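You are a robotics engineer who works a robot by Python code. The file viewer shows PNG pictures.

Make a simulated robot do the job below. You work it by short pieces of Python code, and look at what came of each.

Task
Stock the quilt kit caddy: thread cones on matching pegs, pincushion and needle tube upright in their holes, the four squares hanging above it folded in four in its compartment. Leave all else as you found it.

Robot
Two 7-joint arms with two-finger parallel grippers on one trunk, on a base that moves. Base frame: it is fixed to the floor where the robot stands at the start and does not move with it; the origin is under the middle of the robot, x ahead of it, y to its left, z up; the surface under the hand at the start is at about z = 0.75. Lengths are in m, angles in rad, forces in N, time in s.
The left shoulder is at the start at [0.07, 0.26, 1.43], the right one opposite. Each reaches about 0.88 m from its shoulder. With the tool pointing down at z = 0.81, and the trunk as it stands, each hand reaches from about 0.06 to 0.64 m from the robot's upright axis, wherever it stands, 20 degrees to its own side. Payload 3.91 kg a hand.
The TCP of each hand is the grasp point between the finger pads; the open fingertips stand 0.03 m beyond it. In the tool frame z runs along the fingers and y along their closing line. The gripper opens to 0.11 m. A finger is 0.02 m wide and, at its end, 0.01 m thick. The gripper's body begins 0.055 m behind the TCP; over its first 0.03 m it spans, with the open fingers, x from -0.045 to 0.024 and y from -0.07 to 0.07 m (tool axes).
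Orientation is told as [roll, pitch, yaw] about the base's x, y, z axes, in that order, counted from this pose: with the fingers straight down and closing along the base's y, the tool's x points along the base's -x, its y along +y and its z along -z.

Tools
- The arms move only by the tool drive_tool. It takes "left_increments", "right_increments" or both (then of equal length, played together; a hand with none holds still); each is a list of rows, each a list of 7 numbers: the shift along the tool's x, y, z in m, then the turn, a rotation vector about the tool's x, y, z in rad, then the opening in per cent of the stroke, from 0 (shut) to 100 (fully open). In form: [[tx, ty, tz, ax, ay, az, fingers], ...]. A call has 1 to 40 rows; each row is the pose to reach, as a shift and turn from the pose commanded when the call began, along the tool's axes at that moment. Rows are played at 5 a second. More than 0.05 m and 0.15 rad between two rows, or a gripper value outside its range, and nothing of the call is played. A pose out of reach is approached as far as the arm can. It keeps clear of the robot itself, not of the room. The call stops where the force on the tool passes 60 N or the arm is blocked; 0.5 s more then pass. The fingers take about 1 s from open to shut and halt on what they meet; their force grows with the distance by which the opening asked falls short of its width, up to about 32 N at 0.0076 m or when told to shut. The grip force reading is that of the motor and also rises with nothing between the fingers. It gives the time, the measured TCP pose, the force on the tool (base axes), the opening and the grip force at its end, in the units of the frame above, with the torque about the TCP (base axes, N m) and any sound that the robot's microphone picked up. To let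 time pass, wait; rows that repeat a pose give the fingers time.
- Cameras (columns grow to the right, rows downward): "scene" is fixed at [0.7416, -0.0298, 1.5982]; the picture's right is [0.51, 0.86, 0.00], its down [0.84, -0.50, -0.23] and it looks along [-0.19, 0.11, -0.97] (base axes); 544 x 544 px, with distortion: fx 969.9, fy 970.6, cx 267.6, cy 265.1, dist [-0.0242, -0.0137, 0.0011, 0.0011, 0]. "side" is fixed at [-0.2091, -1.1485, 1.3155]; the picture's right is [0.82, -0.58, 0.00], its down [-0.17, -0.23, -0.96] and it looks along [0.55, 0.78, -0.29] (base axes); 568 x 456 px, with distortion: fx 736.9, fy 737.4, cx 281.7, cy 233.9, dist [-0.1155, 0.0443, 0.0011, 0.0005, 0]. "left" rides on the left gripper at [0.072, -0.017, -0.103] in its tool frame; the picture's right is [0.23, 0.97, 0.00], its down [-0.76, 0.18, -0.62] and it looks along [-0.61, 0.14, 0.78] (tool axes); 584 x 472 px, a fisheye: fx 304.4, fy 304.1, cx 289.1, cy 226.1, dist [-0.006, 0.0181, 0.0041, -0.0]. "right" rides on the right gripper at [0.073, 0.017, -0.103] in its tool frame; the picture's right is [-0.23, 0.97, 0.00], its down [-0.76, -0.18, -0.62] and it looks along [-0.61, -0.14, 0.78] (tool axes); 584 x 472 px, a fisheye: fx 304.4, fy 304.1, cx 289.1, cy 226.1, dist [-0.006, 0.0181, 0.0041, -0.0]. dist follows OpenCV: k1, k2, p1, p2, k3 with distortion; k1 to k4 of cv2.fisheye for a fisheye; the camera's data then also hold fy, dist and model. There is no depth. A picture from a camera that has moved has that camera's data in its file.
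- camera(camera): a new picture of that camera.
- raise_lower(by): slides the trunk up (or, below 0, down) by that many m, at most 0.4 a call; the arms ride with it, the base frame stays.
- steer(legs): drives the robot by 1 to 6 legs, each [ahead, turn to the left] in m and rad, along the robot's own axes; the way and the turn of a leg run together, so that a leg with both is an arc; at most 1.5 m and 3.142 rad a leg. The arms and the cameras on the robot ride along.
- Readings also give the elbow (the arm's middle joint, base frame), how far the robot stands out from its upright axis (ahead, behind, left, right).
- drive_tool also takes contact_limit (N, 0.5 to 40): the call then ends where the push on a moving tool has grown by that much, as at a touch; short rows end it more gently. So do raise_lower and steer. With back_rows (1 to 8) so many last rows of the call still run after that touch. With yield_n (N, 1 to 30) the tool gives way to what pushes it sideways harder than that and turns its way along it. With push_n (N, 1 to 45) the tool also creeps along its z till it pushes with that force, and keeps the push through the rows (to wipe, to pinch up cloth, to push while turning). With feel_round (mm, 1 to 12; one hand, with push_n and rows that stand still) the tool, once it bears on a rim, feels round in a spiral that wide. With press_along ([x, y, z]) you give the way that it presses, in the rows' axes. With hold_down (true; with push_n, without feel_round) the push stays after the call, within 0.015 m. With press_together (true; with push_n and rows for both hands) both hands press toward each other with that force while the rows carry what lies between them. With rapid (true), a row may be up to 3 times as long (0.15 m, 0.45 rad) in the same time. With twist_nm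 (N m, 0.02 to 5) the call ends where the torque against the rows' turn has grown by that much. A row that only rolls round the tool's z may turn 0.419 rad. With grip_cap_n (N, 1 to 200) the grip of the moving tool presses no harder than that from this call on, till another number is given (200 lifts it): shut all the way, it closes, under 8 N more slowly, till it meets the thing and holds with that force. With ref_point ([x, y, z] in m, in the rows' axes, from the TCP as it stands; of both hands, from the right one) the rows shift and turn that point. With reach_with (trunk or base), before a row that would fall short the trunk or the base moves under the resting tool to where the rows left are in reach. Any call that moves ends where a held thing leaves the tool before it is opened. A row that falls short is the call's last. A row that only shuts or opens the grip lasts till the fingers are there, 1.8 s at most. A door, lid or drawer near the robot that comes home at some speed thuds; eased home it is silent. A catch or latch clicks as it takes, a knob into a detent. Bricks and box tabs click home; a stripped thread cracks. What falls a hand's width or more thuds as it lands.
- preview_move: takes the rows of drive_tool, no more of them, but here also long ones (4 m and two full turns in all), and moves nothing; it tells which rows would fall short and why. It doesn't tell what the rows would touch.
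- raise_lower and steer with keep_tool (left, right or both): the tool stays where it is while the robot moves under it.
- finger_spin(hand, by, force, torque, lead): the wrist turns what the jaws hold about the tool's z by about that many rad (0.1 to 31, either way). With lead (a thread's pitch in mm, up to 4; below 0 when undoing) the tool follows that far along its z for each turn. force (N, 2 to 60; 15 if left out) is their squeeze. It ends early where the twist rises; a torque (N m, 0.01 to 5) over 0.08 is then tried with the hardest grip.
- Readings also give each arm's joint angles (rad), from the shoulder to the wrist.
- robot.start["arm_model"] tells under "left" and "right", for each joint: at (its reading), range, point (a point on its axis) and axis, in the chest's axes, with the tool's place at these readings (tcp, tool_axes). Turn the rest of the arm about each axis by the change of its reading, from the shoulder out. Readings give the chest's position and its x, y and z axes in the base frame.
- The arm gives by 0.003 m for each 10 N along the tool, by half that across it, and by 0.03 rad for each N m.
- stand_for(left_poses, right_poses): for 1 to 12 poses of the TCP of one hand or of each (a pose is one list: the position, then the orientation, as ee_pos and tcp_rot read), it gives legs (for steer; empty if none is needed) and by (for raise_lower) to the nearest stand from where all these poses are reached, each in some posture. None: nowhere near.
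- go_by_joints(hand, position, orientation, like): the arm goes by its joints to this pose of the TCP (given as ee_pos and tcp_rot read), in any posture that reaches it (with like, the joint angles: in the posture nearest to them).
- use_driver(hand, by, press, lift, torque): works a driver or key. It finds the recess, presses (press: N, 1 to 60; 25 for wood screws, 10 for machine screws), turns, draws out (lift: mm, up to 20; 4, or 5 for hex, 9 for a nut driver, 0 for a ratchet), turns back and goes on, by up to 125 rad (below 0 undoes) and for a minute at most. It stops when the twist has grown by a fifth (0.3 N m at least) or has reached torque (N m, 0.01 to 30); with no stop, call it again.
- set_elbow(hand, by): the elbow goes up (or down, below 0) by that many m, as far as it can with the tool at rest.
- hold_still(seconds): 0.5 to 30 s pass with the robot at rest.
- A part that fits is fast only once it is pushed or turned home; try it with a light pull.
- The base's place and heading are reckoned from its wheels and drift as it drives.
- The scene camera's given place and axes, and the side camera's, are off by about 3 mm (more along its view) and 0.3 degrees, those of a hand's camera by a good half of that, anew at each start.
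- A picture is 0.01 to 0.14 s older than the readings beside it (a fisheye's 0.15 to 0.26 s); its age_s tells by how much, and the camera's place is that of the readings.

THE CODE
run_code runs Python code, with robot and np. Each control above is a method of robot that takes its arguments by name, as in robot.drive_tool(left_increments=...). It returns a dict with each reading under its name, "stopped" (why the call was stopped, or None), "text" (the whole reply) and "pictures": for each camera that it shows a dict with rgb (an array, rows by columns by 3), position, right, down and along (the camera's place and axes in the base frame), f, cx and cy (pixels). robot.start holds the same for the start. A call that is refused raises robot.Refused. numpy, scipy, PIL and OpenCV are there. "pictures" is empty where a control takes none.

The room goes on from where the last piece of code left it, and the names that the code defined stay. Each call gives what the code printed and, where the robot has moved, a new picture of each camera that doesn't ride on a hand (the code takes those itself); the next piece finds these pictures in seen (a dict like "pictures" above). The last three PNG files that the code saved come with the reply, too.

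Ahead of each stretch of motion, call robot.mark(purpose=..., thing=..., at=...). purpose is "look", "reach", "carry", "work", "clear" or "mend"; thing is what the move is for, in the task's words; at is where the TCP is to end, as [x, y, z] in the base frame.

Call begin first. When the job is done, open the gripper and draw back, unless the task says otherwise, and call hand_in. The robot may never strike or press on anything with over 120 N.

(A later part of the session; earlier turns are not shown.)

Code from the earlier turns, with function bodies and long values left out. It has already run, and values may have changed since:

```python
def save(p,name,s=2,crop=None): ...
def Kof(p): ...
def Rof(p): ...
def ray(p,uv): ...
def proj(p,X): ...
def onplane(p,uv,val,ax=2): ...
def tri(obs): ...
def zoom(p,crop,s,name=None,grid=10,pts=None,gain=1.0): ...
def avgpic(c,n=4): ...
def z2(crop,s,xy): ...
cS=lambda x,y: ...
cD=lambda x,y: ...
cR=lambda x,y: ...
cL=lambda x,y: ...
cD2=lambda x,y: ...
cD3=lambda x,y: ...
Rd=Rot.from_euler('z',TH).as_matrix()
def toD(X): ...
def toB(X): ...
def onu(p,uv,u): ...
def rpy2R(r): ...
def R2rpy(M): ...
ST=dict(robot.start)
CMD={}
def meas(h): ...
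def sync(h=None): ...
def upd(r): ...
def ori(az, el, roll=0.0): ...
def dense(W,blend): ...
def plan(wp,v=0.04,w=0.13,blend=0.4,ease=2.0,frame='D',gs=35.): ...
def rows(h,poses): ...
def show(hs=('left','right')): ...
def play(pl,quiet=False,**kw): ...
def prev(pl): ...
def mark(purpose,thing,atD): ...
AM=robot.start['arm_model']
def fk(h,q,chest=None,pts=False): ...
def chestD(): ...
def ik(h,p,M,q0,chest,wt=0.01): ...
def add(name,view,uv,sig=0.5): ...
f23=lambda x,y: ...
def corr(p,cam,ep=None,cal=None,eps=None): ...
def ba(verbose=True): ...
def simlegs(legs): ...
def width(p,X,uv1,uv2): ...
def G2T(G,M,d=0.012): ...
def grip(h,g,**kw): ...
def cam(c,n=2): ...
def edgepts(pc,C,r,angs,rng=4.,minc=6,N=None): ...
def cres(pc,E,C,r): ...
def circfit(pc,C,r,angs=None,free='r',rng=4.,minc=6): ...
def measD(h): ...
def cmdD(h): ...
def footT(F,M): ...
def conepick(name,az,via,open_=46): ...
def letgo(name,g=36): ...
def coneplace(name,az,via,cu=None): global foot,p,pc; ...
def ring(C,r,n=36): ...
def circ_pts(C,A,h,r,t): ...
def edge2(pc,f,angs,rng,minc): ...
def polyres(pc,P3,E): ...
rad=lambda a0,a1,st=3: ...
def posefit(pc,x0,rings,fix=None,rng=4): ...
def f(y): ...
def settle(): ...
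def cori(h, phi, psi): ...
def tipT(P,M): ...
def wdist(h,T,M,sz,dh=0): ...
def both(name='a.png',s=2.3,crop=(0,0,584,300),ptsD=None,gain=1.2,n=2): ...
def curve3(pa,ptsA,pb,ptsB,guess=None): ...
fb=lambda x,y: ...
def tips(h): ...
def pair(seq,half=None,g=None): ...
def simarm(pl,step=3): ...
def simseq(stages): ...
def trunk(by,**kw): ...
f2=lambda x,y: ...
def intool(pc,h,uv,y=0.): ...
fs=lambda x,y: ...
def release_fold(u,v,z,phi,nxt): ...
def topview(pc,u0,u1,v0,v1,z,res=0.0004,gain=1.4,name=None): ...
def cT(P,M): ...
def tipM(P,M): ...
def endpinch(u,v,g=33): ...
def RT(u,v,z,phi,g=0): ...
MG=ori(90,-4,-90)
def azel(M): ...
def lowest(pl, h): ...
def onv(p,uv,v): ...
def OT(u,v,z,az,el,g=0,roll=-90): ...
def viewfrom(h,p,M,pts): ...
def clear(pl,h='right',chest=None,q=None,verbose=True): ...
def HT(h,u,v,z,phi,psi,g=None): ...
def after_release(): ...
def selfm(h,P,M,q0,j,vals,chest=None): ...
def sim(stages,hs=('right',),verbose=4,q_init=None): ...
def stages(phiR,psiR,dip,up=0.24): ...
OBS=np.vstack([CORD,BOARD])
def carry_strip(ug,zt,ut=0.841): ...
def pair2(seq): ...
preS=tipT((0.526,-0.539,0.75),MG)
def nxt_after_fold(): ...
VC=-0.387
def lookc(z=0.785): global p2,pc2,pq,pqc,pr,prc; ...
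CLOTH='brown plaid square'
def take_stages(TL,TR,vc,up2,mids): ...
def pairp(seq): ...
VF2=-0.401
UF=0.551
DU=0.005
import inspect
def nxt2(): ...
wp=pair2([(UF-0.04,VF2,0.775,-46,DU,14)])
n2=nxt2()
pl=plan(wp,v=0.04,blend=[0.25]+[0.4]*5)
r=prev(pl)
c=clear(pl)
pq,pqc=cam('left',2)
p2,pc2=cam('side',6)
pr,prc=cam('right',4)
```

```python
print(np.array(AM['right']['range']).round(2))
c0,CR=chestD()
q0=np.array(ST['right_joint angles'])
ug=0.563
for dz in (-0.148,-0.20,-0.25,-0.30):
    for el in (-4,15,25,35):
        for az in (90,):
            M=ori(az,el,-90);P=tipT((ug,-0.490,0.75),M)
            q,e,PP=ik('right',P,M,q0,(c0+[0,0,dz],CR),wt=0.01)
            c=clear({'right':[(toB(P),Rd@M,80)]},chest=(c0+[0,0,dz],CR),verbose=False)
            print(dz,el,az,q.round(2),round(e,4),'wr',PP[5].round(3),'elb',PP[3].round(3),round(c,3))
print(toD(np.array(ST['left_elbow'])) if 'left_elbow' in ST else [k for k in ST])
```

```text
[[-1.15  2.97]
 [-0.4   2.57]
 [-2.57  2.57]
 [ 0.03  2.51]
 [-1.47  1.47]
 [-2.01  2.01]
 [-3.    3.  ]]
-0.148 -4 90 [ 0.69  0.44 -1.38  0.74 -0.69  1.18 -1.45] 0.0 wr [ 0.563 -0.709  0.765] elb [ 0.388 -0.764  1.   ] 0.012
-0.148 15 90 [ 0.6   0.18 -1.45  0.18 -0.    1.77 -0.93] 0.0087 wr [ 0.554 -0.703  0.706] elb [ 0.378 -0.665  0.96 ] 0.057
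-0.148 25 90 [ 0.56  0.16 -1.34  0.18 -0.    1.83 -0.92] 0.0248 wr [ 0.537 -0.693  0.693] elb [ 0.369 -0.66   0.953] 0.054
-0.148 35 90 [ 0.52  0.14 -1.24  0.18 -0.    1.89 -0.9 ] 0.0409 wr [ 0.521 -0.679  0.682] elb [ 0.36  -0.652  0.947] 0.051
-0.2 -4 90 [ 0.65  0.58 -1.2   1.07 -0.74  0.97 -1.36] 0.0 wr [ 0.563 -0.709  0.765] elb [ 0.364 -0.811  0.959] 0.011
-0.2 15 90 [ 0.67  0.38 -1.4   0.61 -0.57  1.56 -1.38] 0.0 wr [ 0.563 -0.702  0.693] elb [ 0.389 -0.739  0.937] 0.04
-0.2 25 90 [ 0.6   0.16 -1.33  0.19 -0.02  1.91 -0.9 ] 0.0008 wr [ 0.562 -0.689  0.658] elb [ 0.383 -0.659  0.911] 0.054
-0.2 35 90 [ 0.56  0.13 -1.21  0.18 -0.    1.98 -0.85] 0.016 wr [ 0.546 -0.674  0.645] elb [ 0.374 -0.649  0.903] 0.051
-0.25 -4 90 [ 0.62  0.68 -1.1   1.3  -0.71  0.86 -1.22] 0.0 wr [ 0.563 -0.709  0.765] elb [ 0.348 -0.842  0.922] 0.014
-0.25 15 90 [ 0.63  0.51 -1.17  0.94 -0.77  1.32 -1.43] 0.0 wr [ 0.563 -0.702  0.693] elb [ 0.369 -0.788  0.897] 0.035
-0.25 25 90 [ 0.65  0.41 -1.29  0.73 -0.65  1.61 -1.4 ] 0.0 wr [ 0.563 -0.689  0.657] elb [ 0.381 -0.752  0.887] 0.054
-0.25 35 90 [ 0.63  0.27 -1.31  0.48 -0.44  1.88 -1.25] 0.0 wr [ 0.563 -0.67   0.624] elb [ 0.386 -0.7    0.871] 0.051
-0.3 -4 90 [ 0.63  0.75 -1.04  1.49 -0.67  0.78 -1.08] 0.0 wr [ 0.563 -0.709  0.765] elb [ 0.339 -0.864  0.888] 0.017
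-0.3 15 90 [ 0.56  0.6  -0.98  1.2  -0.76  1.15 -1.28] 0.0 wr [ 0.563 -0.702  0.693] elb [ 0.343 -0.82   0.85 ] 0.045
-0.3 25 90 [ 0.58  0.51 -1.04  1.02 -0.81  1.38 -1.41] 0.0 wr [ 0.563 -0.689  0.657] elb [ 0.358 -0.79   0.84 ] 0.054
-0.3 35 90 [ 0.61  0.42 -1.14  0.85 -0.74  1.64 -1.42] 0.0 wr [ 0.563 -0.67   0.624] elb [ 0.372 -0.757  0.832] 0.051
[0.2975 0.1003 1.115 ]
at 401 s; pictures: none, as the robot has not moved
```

```python
ch=(c0+[0,0,-0.238],CR)
print(OBS.min(0).round(2),OBS.max(0).round(2),len(OBS))
P,M=cmdD('right')[:2] if isinstance(cmdD('right'),tuple) else (None,None)
q=q0.copy()
for dz in np.linspace(0,-0.238,6):
    q,e,PP=ik('right',P,M,q,(c0+[0,0,dz],CR),wt=0.03);print(round(dz,3),q.round(2),round(e,4),PP[3].round(3))
def simq(pl,q,ch,step=2,h='right'):
    for i,(p,M,g) in enumerate(pl[h]):
        qq=q.copy();qq[3]=max(qq[3],0.7)
        q,e,PP=ik(h,toD(p),Rd.T@M,qq,ch,wt=0.03)
        if i%step==step-1 or i==len(pl[h])-1: print(i,'tcp',toD(p).round(3),'wr',PP[5].round(3),'el',PP[3].round(2),q.round(2),round(e,3))
    return q
ug=0.563
wpA=[OT(0.532,-0.548,0.79,90,8,70),OT(0.556,-0.545,0.729,90,22,70),OT(ug,-0.5064,0.7427,90,22,70)]
wpC=[OT(ug,-0.489,0.7505,90,10),OT(ug,-0.476,0.80,90,-2),OT(ug+0.008,-0.425,0.92,86,-14),OT(0.635,-0.39,0.99,52,-22),OT(0.72,VC,1.0,12,-25),OT(0.775,VC,0.99,0,-27)]
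pl=plan({'right':wpA+wpC},v=0.034,w=0.11)
qf=simq(pl,q,ch);clear(pl,chest=ch,q=q);print(VC)
```

```text
[ 0.58 -0.9   0.55] [ 0.88 -0.58  0.92] 168
0.0 [ 0.63  0.58 -1.36  0.86 -0.72  1.18 -1.51] 0.0 [ 0.358 -0.808  1.153]
-0.048 [ 0.59  0.7  -1.2   1.14 -0.74  1.02 -1.41] 0.0 [ 0.334 -0.848  1.12 ]
-0.095 [ 0.55  0.79 -1.08  1.35 -0.74  0.92 -1.29] 0.0 [ 0.315 -0.874  1.086]
-0.143 [ 0.53  0.85 -0.98  1.53 -0.72  0.84 -1.16] 0.0 [ 0.302 -0.893  1.052]
-0.19 [ 0.52  0.91 -0.89  1.68 -0.71  0.79 -1.03] 0.0 [ 0.293 -0.909  1.019]
-0.238 [ 0.52  0.96 -0.81  1.81 -0.69  0.75 -0.89] 0.0 [ 0.288 -0.921  0.986]
1 tcp [ 0.528 -0.571  0.867] wr [ 0.528 -0.761  0.869] el [ 0.29 -0.91  0.97] [ 0.51  0.91 -0.87  1.68 -0.68  0.84 -1.  ] 0.0
3 tcp [ 0.532 -0.576  0.801] wr [ 0.532 -0.765  0.779] el [ 0.31 -0.88  0.94] [ 0.54  0.8  -1.04  1.37 -0.67  1.09 -1.21] 0.0
5 tcp [ 0.549 -0.574  0.739] wr [ 0.549 -0.755  0.681] el [ 0.36 -0.81  0.91] [ 0.63  0.57 -1.33  0.86 -0.49  1.54 -1.27] 0.0
7 tcp [ 0.563 -0.53   0.736] wr [ 0.563 -0.71   0.676] el [ 0.37 -0.78  0.9 ] [ 0.63  0.48 -1.31  0.82 -0.45  1.49 -1.22] 0.0
9 tcp [ 0.563 -0.515  0.763] wr [ 0.563 -0.704  0.742] el [ 0.35 -0.83  0.92] [ 0.63  0.63 -1.21  1.19 -0.52  1.09 -1.16] 0.0
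11 tcp [ 0.564 -0.496  0.823] wr [ 0.562 -0.686  0.836] el [ 0.35 -0.86  0.95] [ 0.66  0.75 -1.12  1.56 -0.54  0.72 -0.98] 0.0
13 tcp [ 0.567 -0.472  0.885] wr [ 0.558 -0.658  0.917] el [ 0.35 -0.87  0.97] [ 0.72  0.78 -1.06  1.8  -0.57  0.46 -0.79] 0.0
15 tcp [ 0.579 -0.446  0.94 ] wr [ 0.544 -0.626  0.99 ] el [ 0.37 -0.87  0.99] [ 0.79  0.77 -1.    2.   -0.59  0.13 -0.55] 0.0
17 tcp [ 0.596 -0.43   0.969] wr [ 0.526 -0.596  1.029] el [ 0.39 -0.86  0.99] [ 0.84  0.73 -0.99  2.12 -0.59 -0.2  -0.37] 0.0
19 tcp [ 0.615 -0.417  0.991] wr [ 0.513 -0.563  1.059] el [ 0.41 -0.84  1.  ] [ 0.91  0.65 -1.    2.19 -0.64 -0.53 -0.18] 0.0
21 tcp [ 0.636 -0.408  1.003] wr [ 0.507 -0.527  1.076] el [ 0.44 -0.81  1.01] [ 0.99  0.56 -1.04  2.2  -0.73 -0.82  0.02] 0.0
23 tcp [ 0.658 -0.402  1.007] wr [ 0.509 -0.49   1.083] el [ 0.47 -0.77  1.02] [ 1.07  0.45 -1.08  2.16 -0.89 -1.08  0.27] 0.0
25 tcp [ 0.683 -0.396  1.01 ] wr [ 0.519 -0.45   1.089] el [ 0.5  -0.7   1.03] [ 1.13  0.25 -1.04  2.03 -1.43 -1.28  0.81] 0.0
27 tcp [ 0.721 -0.39   1.008] wr [ 0.551 -0.408  1.092] el [ 0.54 -0.64  1.19] [ 1.61  0.1  -1.66  1.81 -1.47 -1.1   1.56] 0.0
29 tcp [ 0.748 -0.387  1.004] wr [ 0.579 -0.387  1.09 ] el [ 0.54 -0.62  1.19] [ 1.6   0.04 -1.66  1.64 -1.46 -1.08  1.54] 0.0
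clear [0.043 0.028 0.022 0.03  0.03  0.048 0.071 0.057 0.042 0.029 0.025 0.027 0.033 0.043 0.063 0.086 0.103 0.118 0.133 0.147 0.158 0.166 0.173 0.18  0.186 0.192
 0.197 0.198 0.197 0.197]
-0.387
at 401 s; pictures: none, as the robot has not moved
```

```python
mark('reach',CLOTH,tipT((ug,-0.5064,0.7427),ori(90,22,-90)))
r=trunk(-0.238,keep_tool='right');show()
pl=plan({'right':[OT(0.532,-0.548,0.79,90,8,70),OT(ug,-0.540,0.7295,90,22,70)]},v=0.036,w=0.11);r=prev(pl);c=clear(pl)
if 'every row' in r['text'] and c>0.008: play(pl)
pr,prc=cam('right',2);zoom(pr,(80,0,584,330),2.0,'a.png',grid=20,gain=1.5)
p2,pc2=cam('side',3); zoom(p2,(380,320,568,456),5.5,'b.png',grid=20,gain=1.5)
```

```text
left tcpD [ 0.6019 -0.2012  0.8977] az/el [-16.3  -9.5] err [0. 0. 0.] F [-0.34  0.45  0.4 ] w 0.0623 gf 0.0 elb [0.299 0.102 0.878] q [ 0.3   0.65 -1.21  2.28  0.99 -0.69 -1.4 ]
right tcpD [ 0.5267 -0.5715  0.9007] az/el [90.3 -4.1] err [0. 0. 0.] F [-0.18  0.13  0.  ] w 0.0813 gf 0.2 elb [ 0.285 -0.915  0.976] q [ 0.48  0.93 -0.72  1.79 -0.78  0.74 -0.93]
t 404.8 chest [ 0.1046 -0.356   1.18  ] stopped None
8 rows: every row is in reach
clear [0.041 0.027 0.021 0.025 0.022 0.035 0.059 0.07 ]
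>> right joints allow a turn about the tool's z of: [3.491, -2.269] | stops so far: 1
right tcpD [ 0.5628 -0.5679  0.7179] az/el [89.7 22. ] err [-0.2 -0.1 -0.4] F [-0.24 -0.27  0.1 ] w 0.0783 gf 0.0 elb [ 0.389 -0.737  0.898] q [ 0.67  0.37 -1.44  0.46 -0.46  1.82 -1.29]
t 406.8 chest [ 0.1047 -0.356   1.1801] stopped None
at 407 s; pictures: scene, side, a.png, b.png
```

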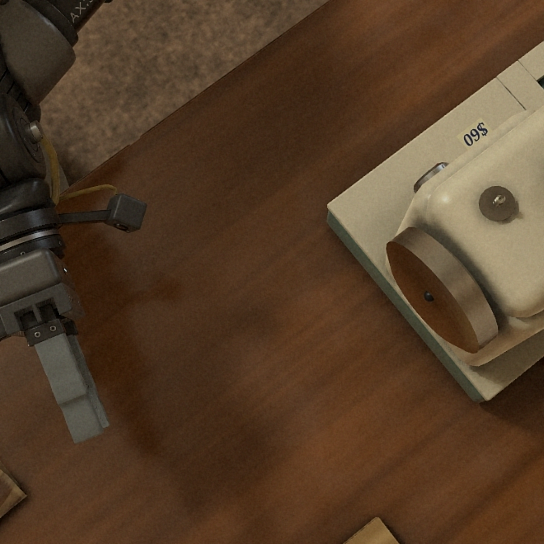

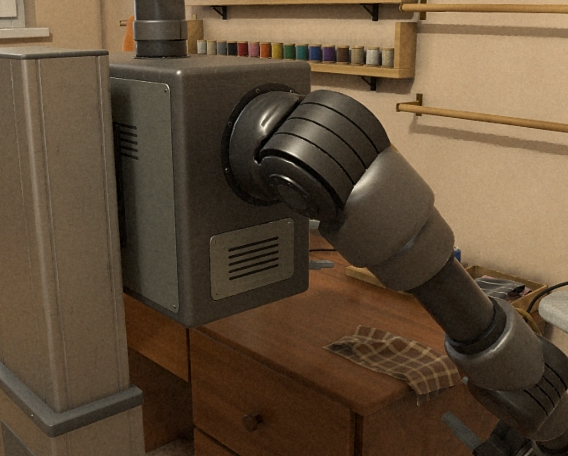

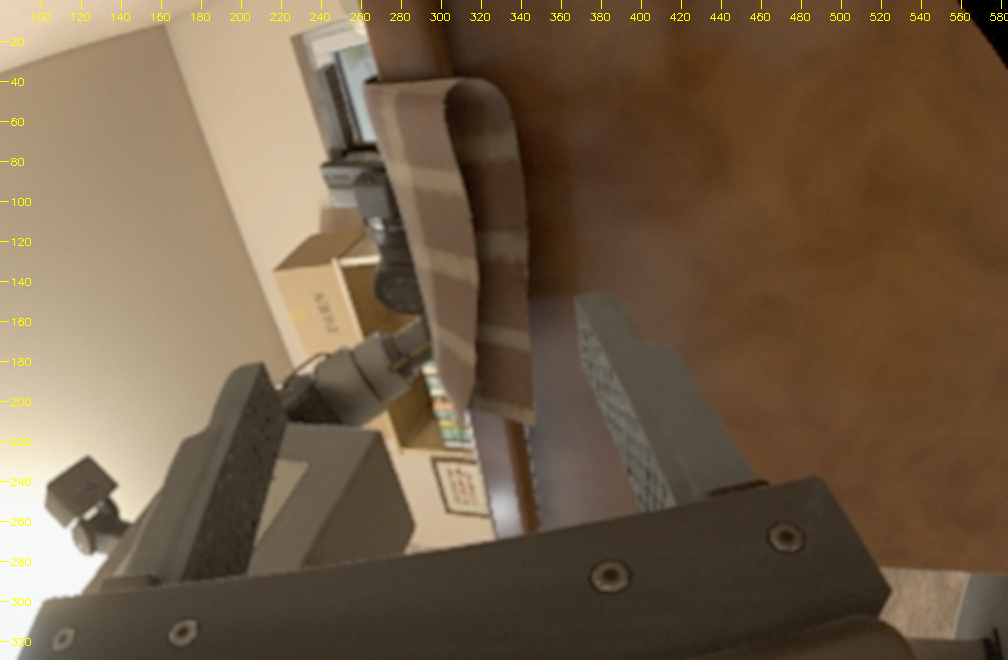

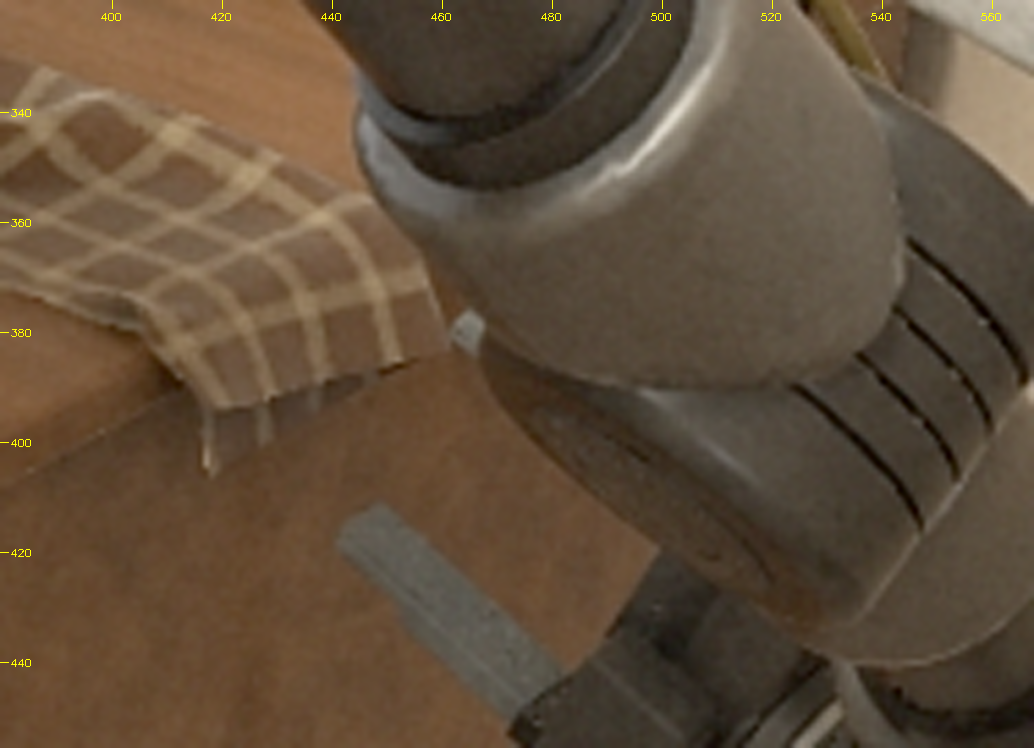

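```python
for nm,a,b in [('upper hem corner',(315,204),(417,394.5)),('lower corner',(346.5,209),(418.5,405)),('low s2',(344,168),(428.5,400)),('up s3',(319,137),(438,389.5)),('low s3',(343,121),(438,395)),('low s4',(340,72),(447.5,388)),('up s4',(313,95),(452,385.5))]:
    X,e=tri([(prc,np.array(a)),(pc2,np.array(b))]);print(nm,np.round(toD(X),4),e)
M=ori(90,22,-90);n=np.array([0,-np.sin(np.radians(22)),np.cos(np.radians(22))])
T=np.array([ug,-0.5064,0.7427]);L=T-0.0385*n
pts=[L+[a,0,0]-s*M[:,2] for a in(-0.01,0.01) for s in np.linspace(0,0.03,7)]+[[u,-0.485,z] for u in np.linspace(0.42,0.66,25) for z in(0.75,0.725)]
zoom(pr,(220,0,460,280),3.6,'a.png',grid=20,gain=1.7,pts=proj(prc,toB(np.array(pts))))
```

```text
upper hem corner [ 0.515  -0.5003  0.7348] [array([2.3, 1.3]), array([ 0.4, -1.1])]
lower corner [ 0.5157 -0.5031  0.7138] [array([-1. , -0.6]), array([-0.1,  0.5])]
low s2 [ 0.5455 -0.5017  0.7113] [array([0.1, 0. ]), array([ 0., -0.])]
up s3 [ 0.5677 -0.5039  0.7228] [array([-0.2, -0.1]), array([-0. ,  0.1])]
low s3 [ 0.5753 -0.4999  0.7081] [array([0., 0.]), array([ 0., -0.])]
low s4 [ 0.6044 -0.4979  0.7072] [array([-3.3, -1.6]), array([-0.5,  1. ])]
up s4 [ 0.5963 -0.5111  0.7201] [array([-3.6, -1.7]), array([-0.6,  1.1])]
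at 407 s; pictures: a.png
```

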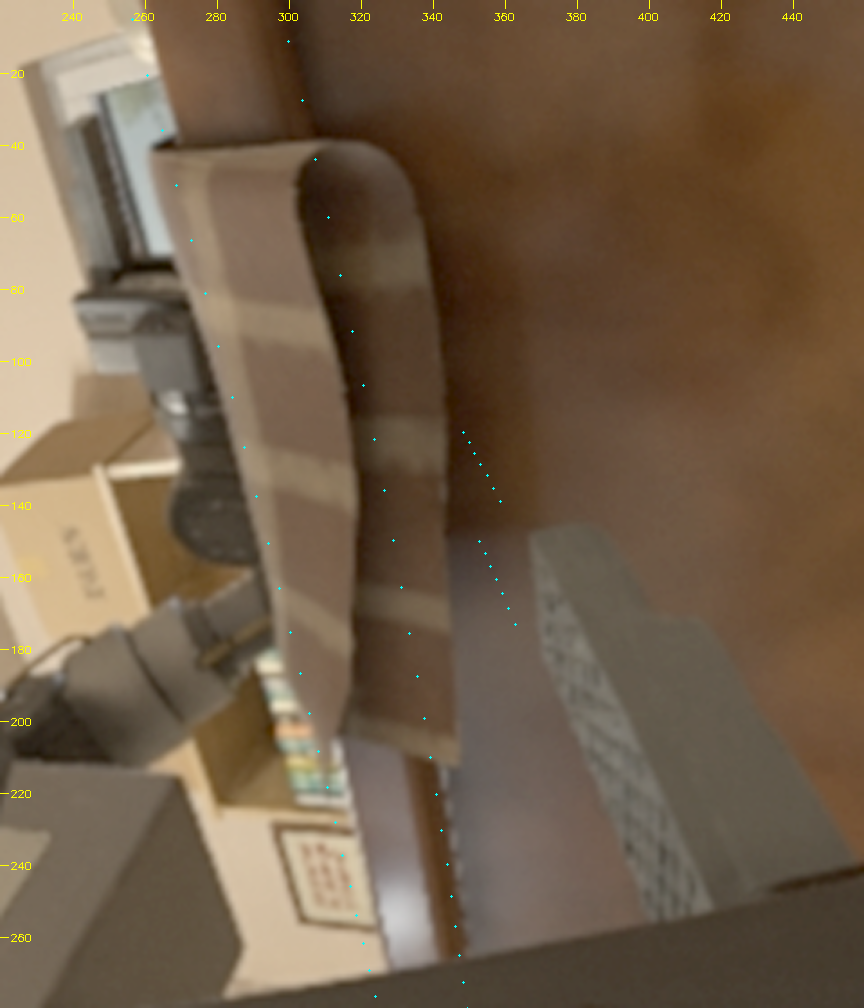

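```python
ug=0.566
wp=[OT(ug,-0.5055,0.741,90,22,70)]
pl=plan({'right':wp},v=0.012,ease=1.0)
pl2start=None
r=prev(pl)
r=play(pl,contact_limit=6,quiet=True)
if not r['stopped']:
    pl=plan({'right':[OT(ug,-0.504,0.745,90,22,54),OT(ug,-0.5065,0.7495,90,22,40),OT(ug,-0.504,0.751,90,20,25)]},v=0.006,gs=9.,ease=0.5)
    r=play(pl,contact_limit=6)
pr,prc=cam('right',2);zoom(pr,(180,0,440,280),3.5,'a.png',grid=20,gain=1.6)
p2,pc2=cam('side',3); zoom(p2,(380,320,568,456),5.5,'b.png',grid=20,gain=1.5)
```

```text
5 rows: every row is in reach
>> right joints allow a turn about the tool's z of: [3.665, -2.793] | stops so far: 1
>> right joints allow a turn about the tool's z of: [3.665, -2.967] | stops so far: 1
right tcpD [ 0.5656 -0.5319  0.7403] az/el [89.6 20. ] err [-0.5  0.2 -0.4] F [-0.42 -0.14 -0.2 ] w 0.0274 gf 0.1 elb [ 0.38  -0.767  0.905] q [ 0.66  0.45 -1.3   0.76 -0.63  1.55 -1.38]
t 410.5 chest [ 0.1046 -0.3559  1.18  ] stopped None
at 411 s; pictures: scene, side, a.png, b.png
```

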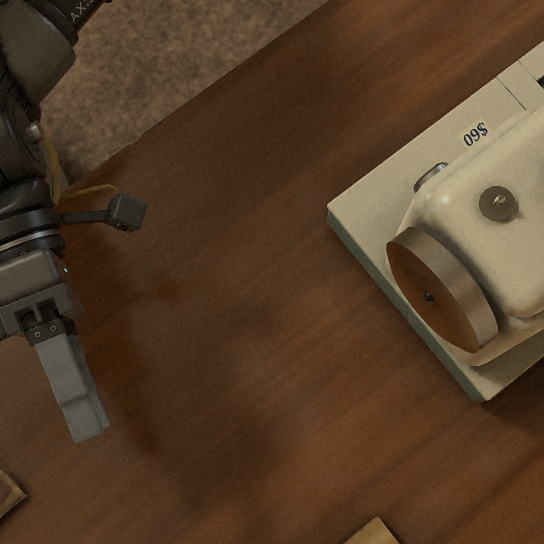

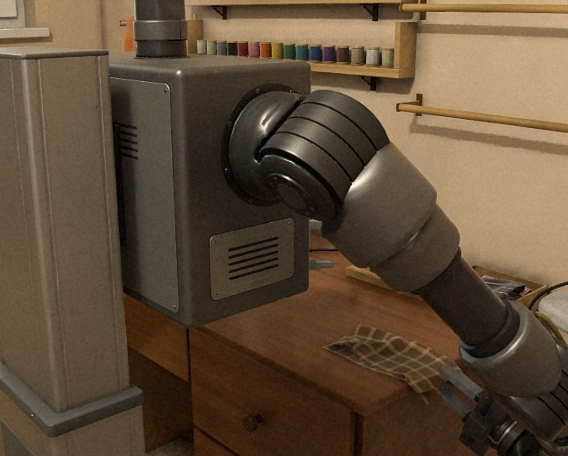

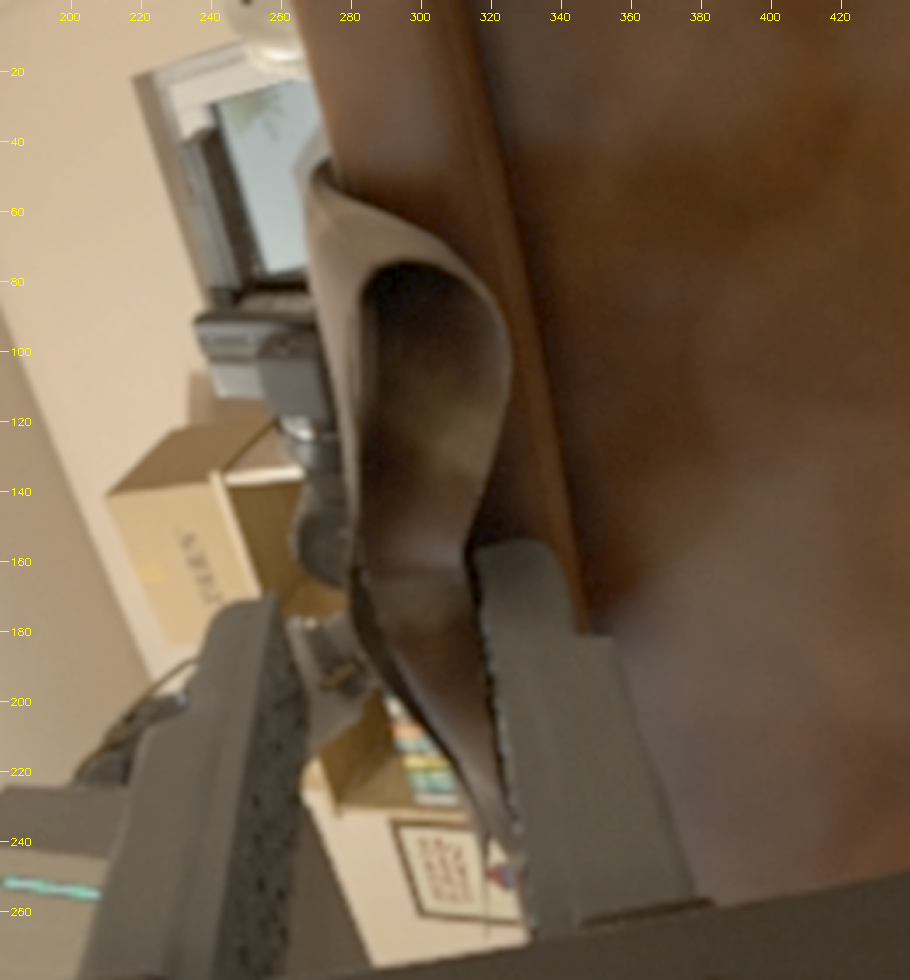

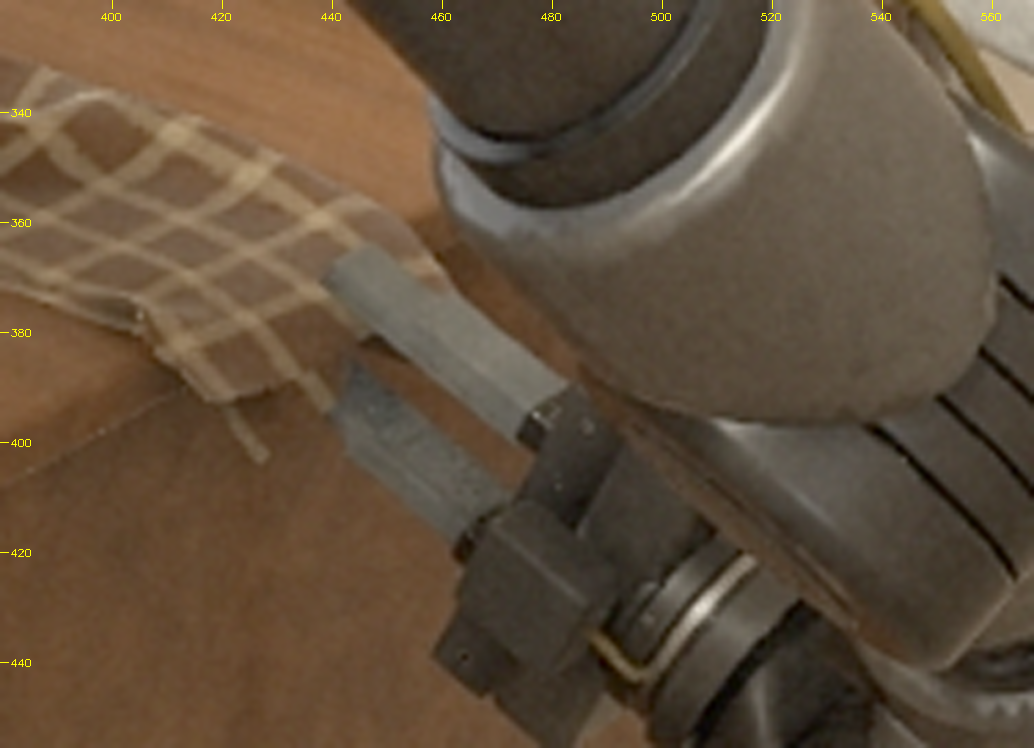

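```python
mark('reach',CLOTH,tipT((ug,-0.4885,0.751),ori(90,8,-90)))
pl=plan({'right':[OT(ug,-0.494,0.754,90,13,25),OT(ug,-0.4885,0.754,90,8,16),OT(ug,-0.4885,0.7515,90,8,0)]},v=0.006,w=0.06,gs=8.,ease=0.5)
r=play(pl,contact_limit=8);settle();show(['right'])
pr,prc=cam('right',2);zoom(pr,(180,0,440,280),3.5,'a.png',grid=20,gain=1.6)
p2,pc2=cam('side',3); zoom(p2,(310,310,500,440),5.5,'b.png',grid=20,gain=1.5)
wpC=[OT(ug-0.002,-0.476,0.80,90,-2),OT(ug+0.006,-0.425,0.92,86,-14),OT(0.635,-0.39,1.0,52,-22),OT(0.72,VC,1.02,12,-25),OT(0.775,VC,1.01,0,-27)]
pl=plan({'right':wpC},v=0.034,w=0.11,ease=2.5);r=prev(pl);clear(pl)
```

```text
>> right joints allow a turn about the tool's z of: [5.061, -3.316] | stops so far: 1
right tcpD [ 0.5656 -0.5182  0.7471] az/el [89.6  8. ] err [-0.4 -0.  -0.2] F [-0.2   0.03  0.  ] w 0.0023 gf 11.4 elb [ 0.364 -0.799  0.913] q [ 0.62  0.55 -1.12  1.   -0.82  1.16 -1.43]
t 417.2 chest [ 0.1046 -0.356   1.1796] stopped None
right tcpD [ 0.5656 -0.5182  0.7471] az/el [89.6  8. ] err [-0.4 -0.  -0.2] F [-0.3   0.04  0.  ] w 0.0023 gf 12.2 elb [ 0.364 -0.799  0.913] q [ 0.62  0.55 -1.12  1.   -0.82  1.16 -1.43]
t 417.7 chest [ 0.1046 -0.356   1.1796] stopped None
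22 rows: every row is in reach
clear [0.012 0.011 0.018 0.028 0.037 0.047 0.071 0.093 0.11  0.127 0.143 0.157 0.168 0.178 0.185 0.193 0.2   0.207 0.212 0.212 0.212 0.212]
at 418 s; pictures: scene, side, a.png, b.png
```

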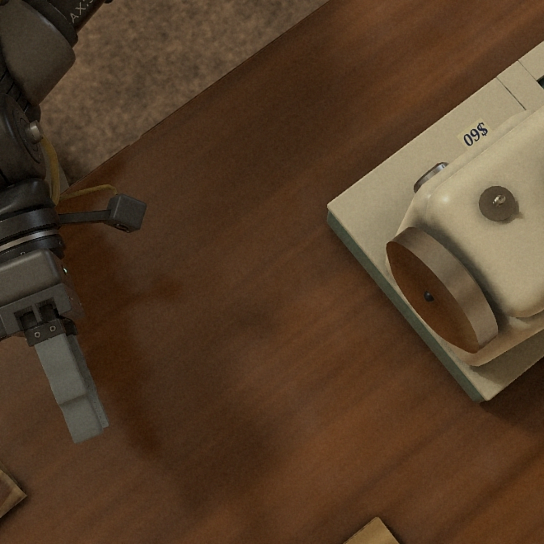

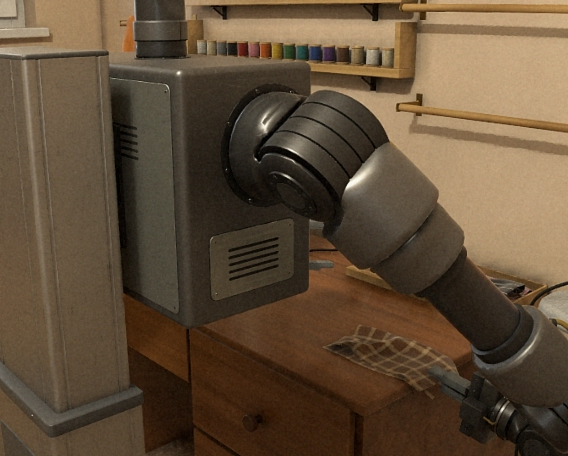

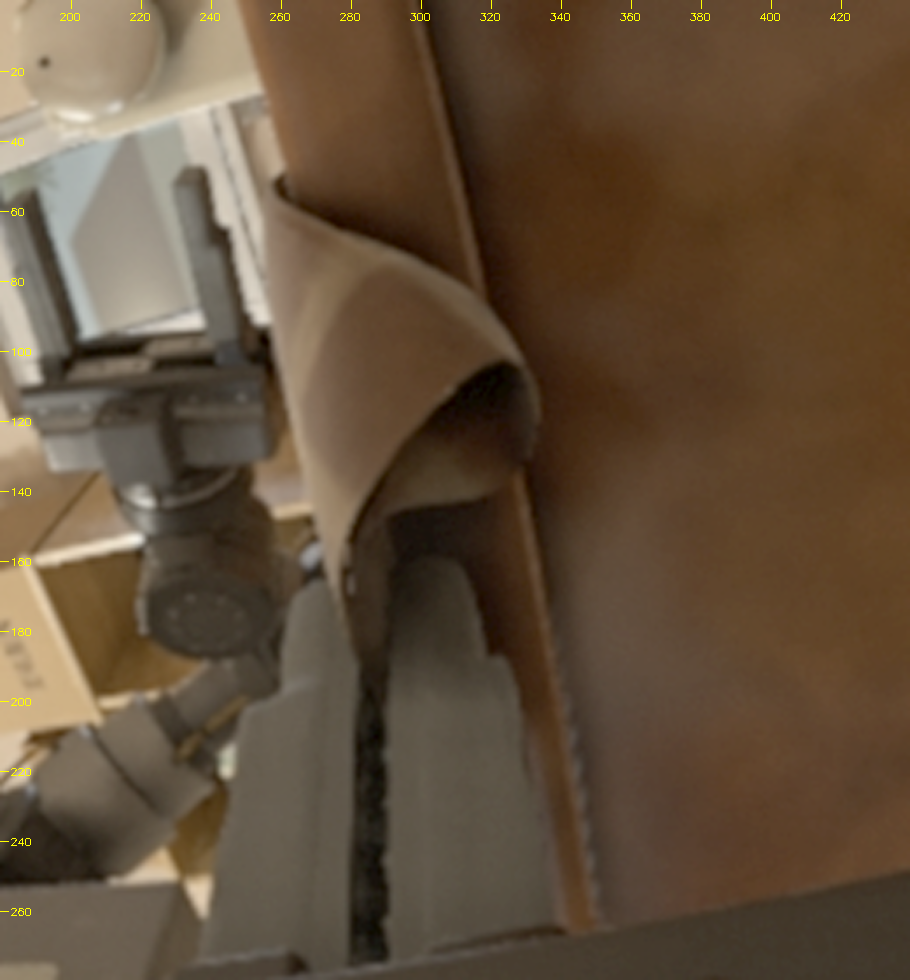

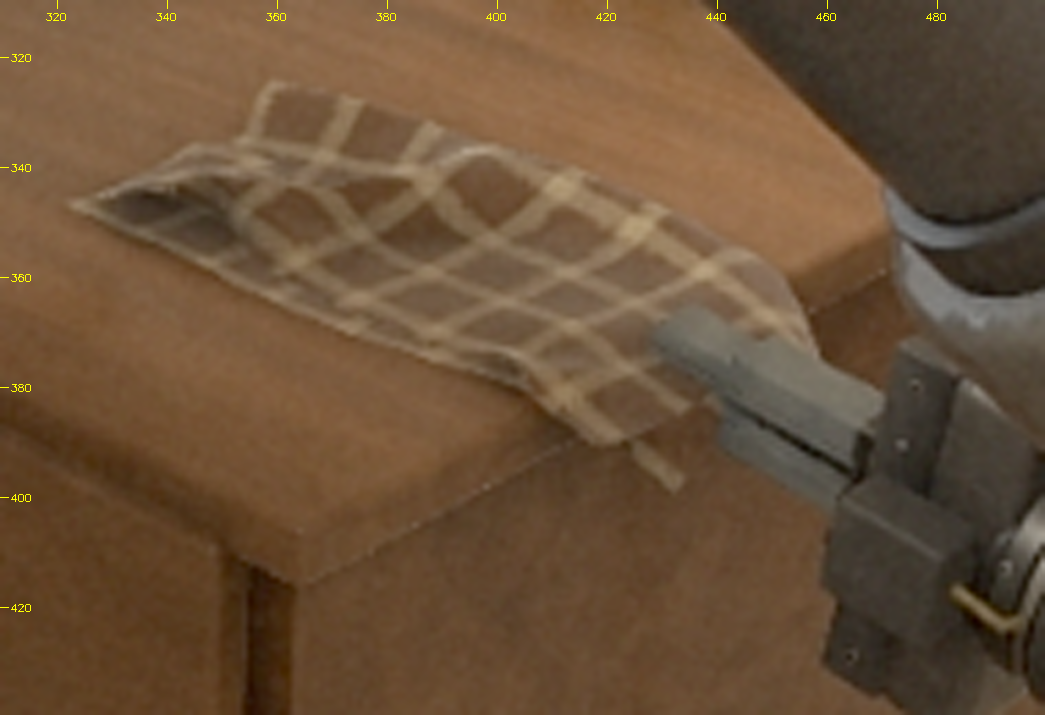

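```python
p,M=CMD['right']
r=play({'right':[(p,M,0)]})
print(ST['right_grip_force'] if 'right_grip_force' in ST else [k for k in ST if 'grip' in k])
```

```text
>> right joints allow a turn about the tool's z of: [5.061, -3.316] | stops so far: 1
right tcpD [ 0.5656 -0.5182  0.7471] az/el [89.6  8. ] err [-0.4 -0.  -0.2] F [-0.21 -0.07 -0.2 ] w 0.0023 gf 12.3 elb [ 0.364 -0.799  0.913] q [ 0.62  0.55 -1.12  1.   -0.82  1.16 -1.43]
t 418.0 chest [ 0.1046 -0.356   1.1796] stopped None
12.3
at 418 s; pictures: scene, side
```

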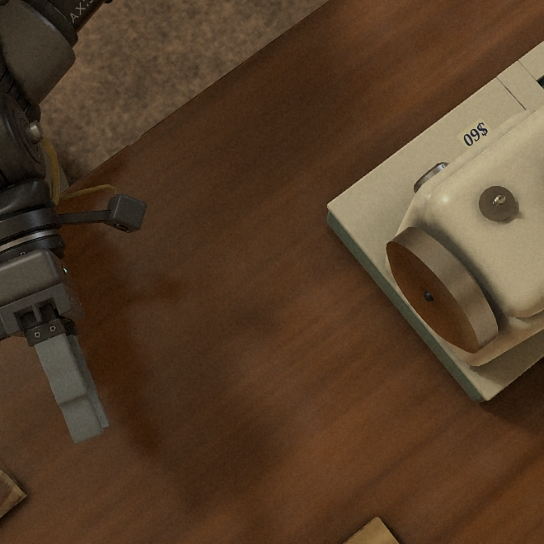

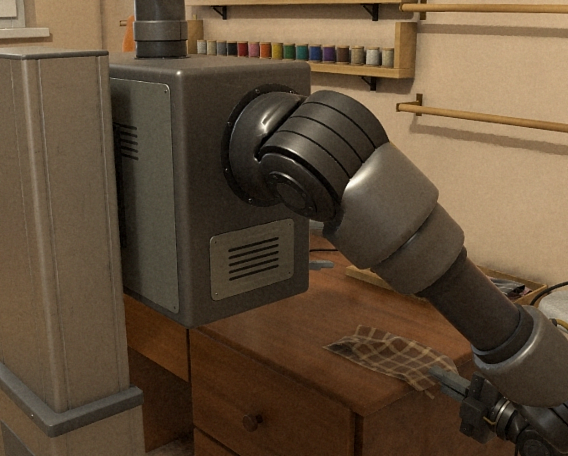

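```python
mark('carry',CLOTH,RT(0.775,VC,1.01,-27)[0])
pl=plan({'right':wpC},v=0.034,w=0.11,ease=2.5);r=prev(pl);c=clear(pl,verbose=False)
if 'every row' in r['text'] and c>0.008: play(pl)
settle();show(['right'])
pr,prc=cam('right',2);zoom(pr,(100,0,584,330),2.0,'a.png',grid=20,gain=1.6)
p2,pc2=cam('side',3); zoom(p2,(360,100,568,340),4.2,'b.png',grid=20,gain=1.5)
pq,pqc=cam('left',2);zoom(pq,(0,0,584,330),1.8,'c.png',grid=20,gain=1.4)
```

```text
22 rows: every row is in reach
>> right joints allow a turn about the tool's z of: [1.396, -3.316] | stops so far: 1
right tcpD [ 0.7488 -0.3873  1.0231] az/el [ -0.2 -26.7] err [ 0.6 -0.2 -0.5] F [ 0.08  0.59 -0.2 ] w 0.0023 gf 12.1 elb [ 0.538 -0.604  1.247] q [ 1.77  0.   -1.85  1.68 -1.37 -0.93  1.68]
t 422.8 chest [ 0.1046 -0.3556  1.1796] stopped None
right tcpD [ 0.7493 -0.3873  1.0229] az/el [ -0.4 -27. ] err [ 1.1 -0.1 -0.7] F [ 0.08  0.59 -0.4 ] w 0.0023 gf 12.6 elb [ 0.538 -0.604  1.247] q [ 1.77 -0.   -1.85  1.67 -1.37 -0.92  1.67]
t 423.3 chest [ 0.1047 -0.3557  1.1797] stopped None
at 424 s; pictures: scene, side, a.png, b.png, c.png
```

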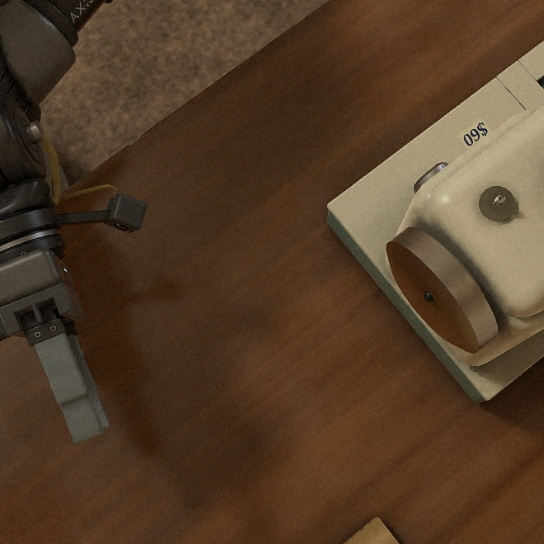

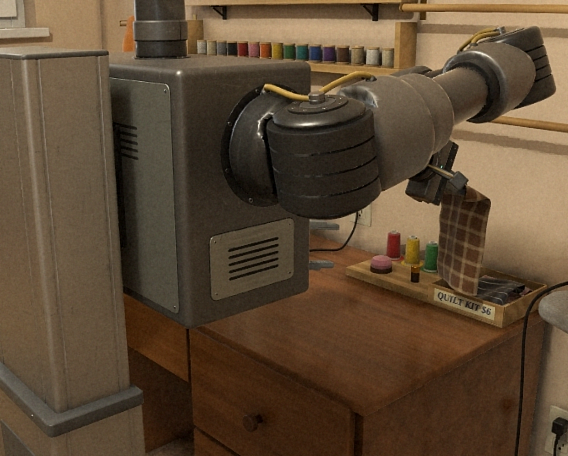

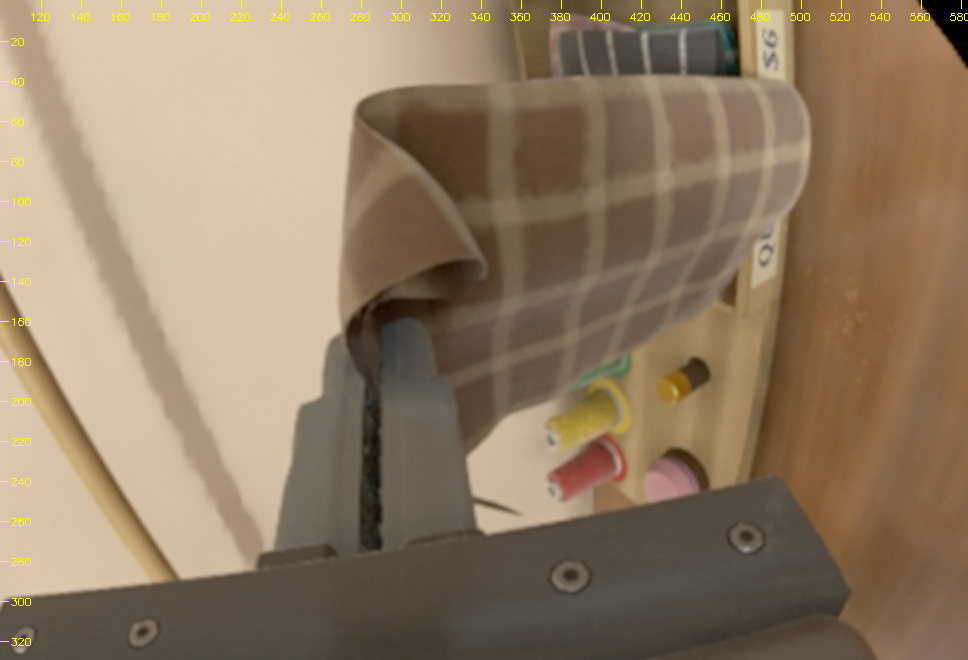

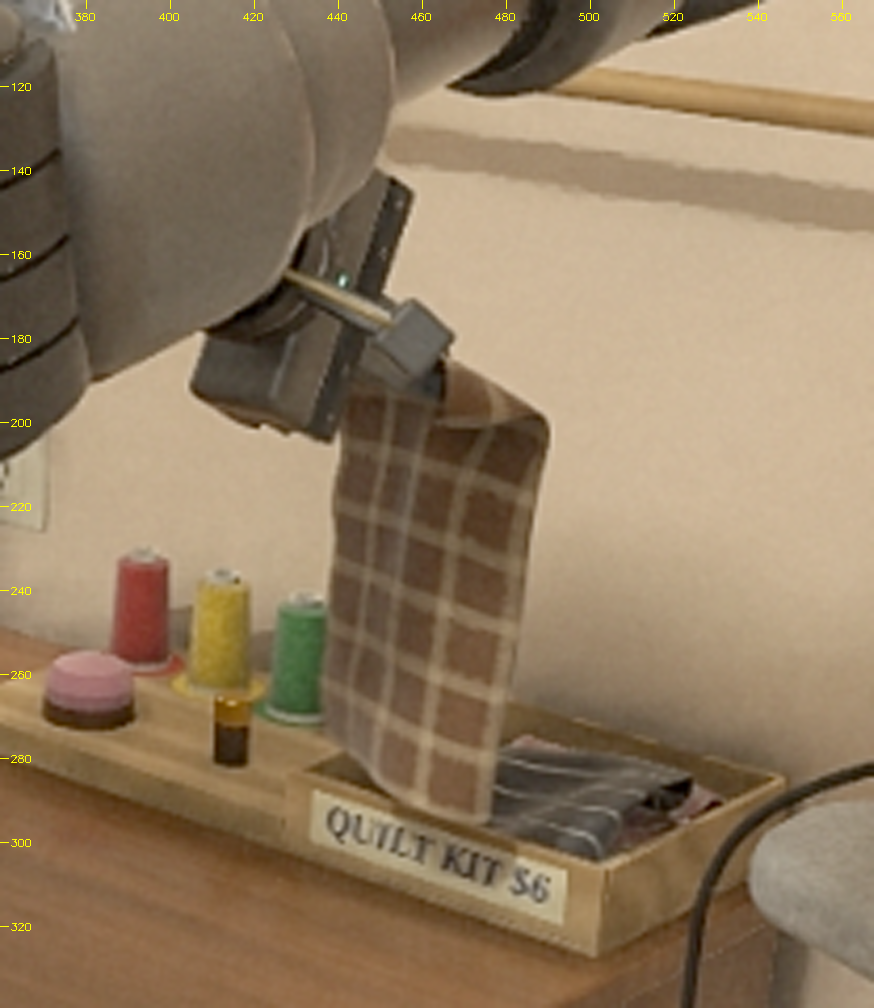

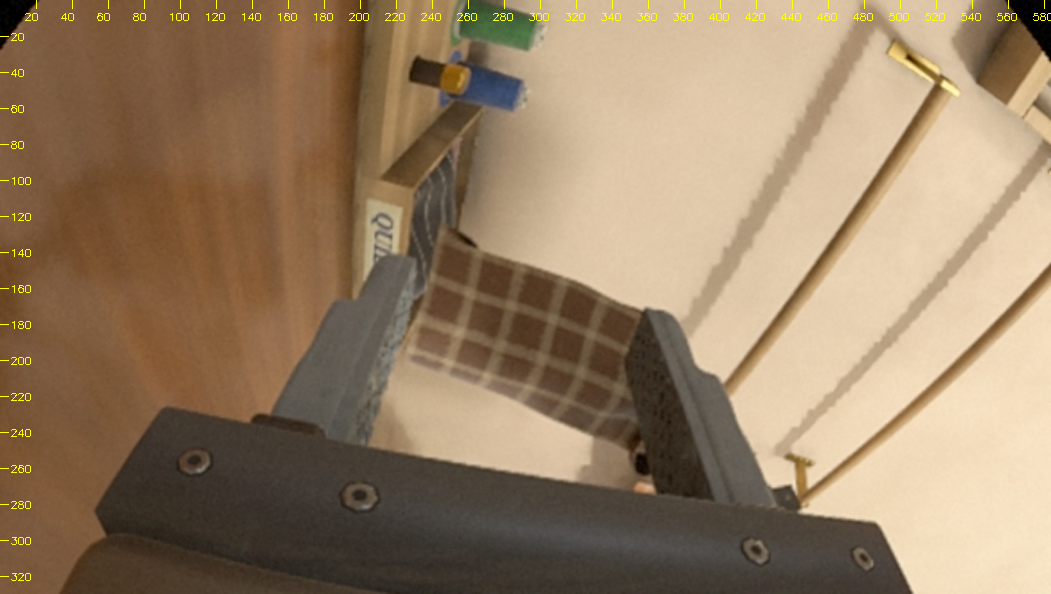

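```python
zoom(pr,(420,10,530,170),6,'a.png',grid=10,gain=1.6)
zoom(p2,(425,250,505,310),12,'b.png',grid=10,gain=1.6)
zoom(pq,(210,100,300,220),8,'c.png',grid=10,gain=1.5)
for nm,obs in [('left corner',[(pqc,(246,126)),(pc2,(437,272))]),('left c r',[(prc,(464,140)),(pc2,(437,272))]),('stripe4',[(prc,(502,75)),(pc2,(459,293))]),('right',[(prc,(492,40)),(pc2,(476,295))]),('top right',[(prc,(279,52)),(pc2,(490,200))]),('tuck',[(prc,(342,135)),(pc2,(466,201))])]:
    X,e=tri([(a,np.array(b,float)) for a,b in obs]);print(nm,np.round(toD(X),4),e)
```

```text
left corner [ 0.8088 -0.3257  0.8214] [array([0.1, 0. ]), array([-0. ,  0.1])]
left c r [ 0.7961 -0.3375  0.8272] [array([1., 3.]), array([1.4, 0.3])]
stripe4 [ 0.7716 -0.4028  0.8087] [array([0. , 0.1]), array([ 0., -0.])]
right [ 0.7815 -0.432   0.81  ] [array([-1. , -1.4]), array([-0.7,  0.1])]
top right [ 0.7796 -0.4474  0.9963] [array([0.1, 0. ]), array([ 0., -0.])]
tuck [ 0.7496 -0.4136  0.9926] [array([-4.7, -5.1]), array([-1.6,  0.4])]
at 424 s; pictures: a.png, b.png, c.png
```

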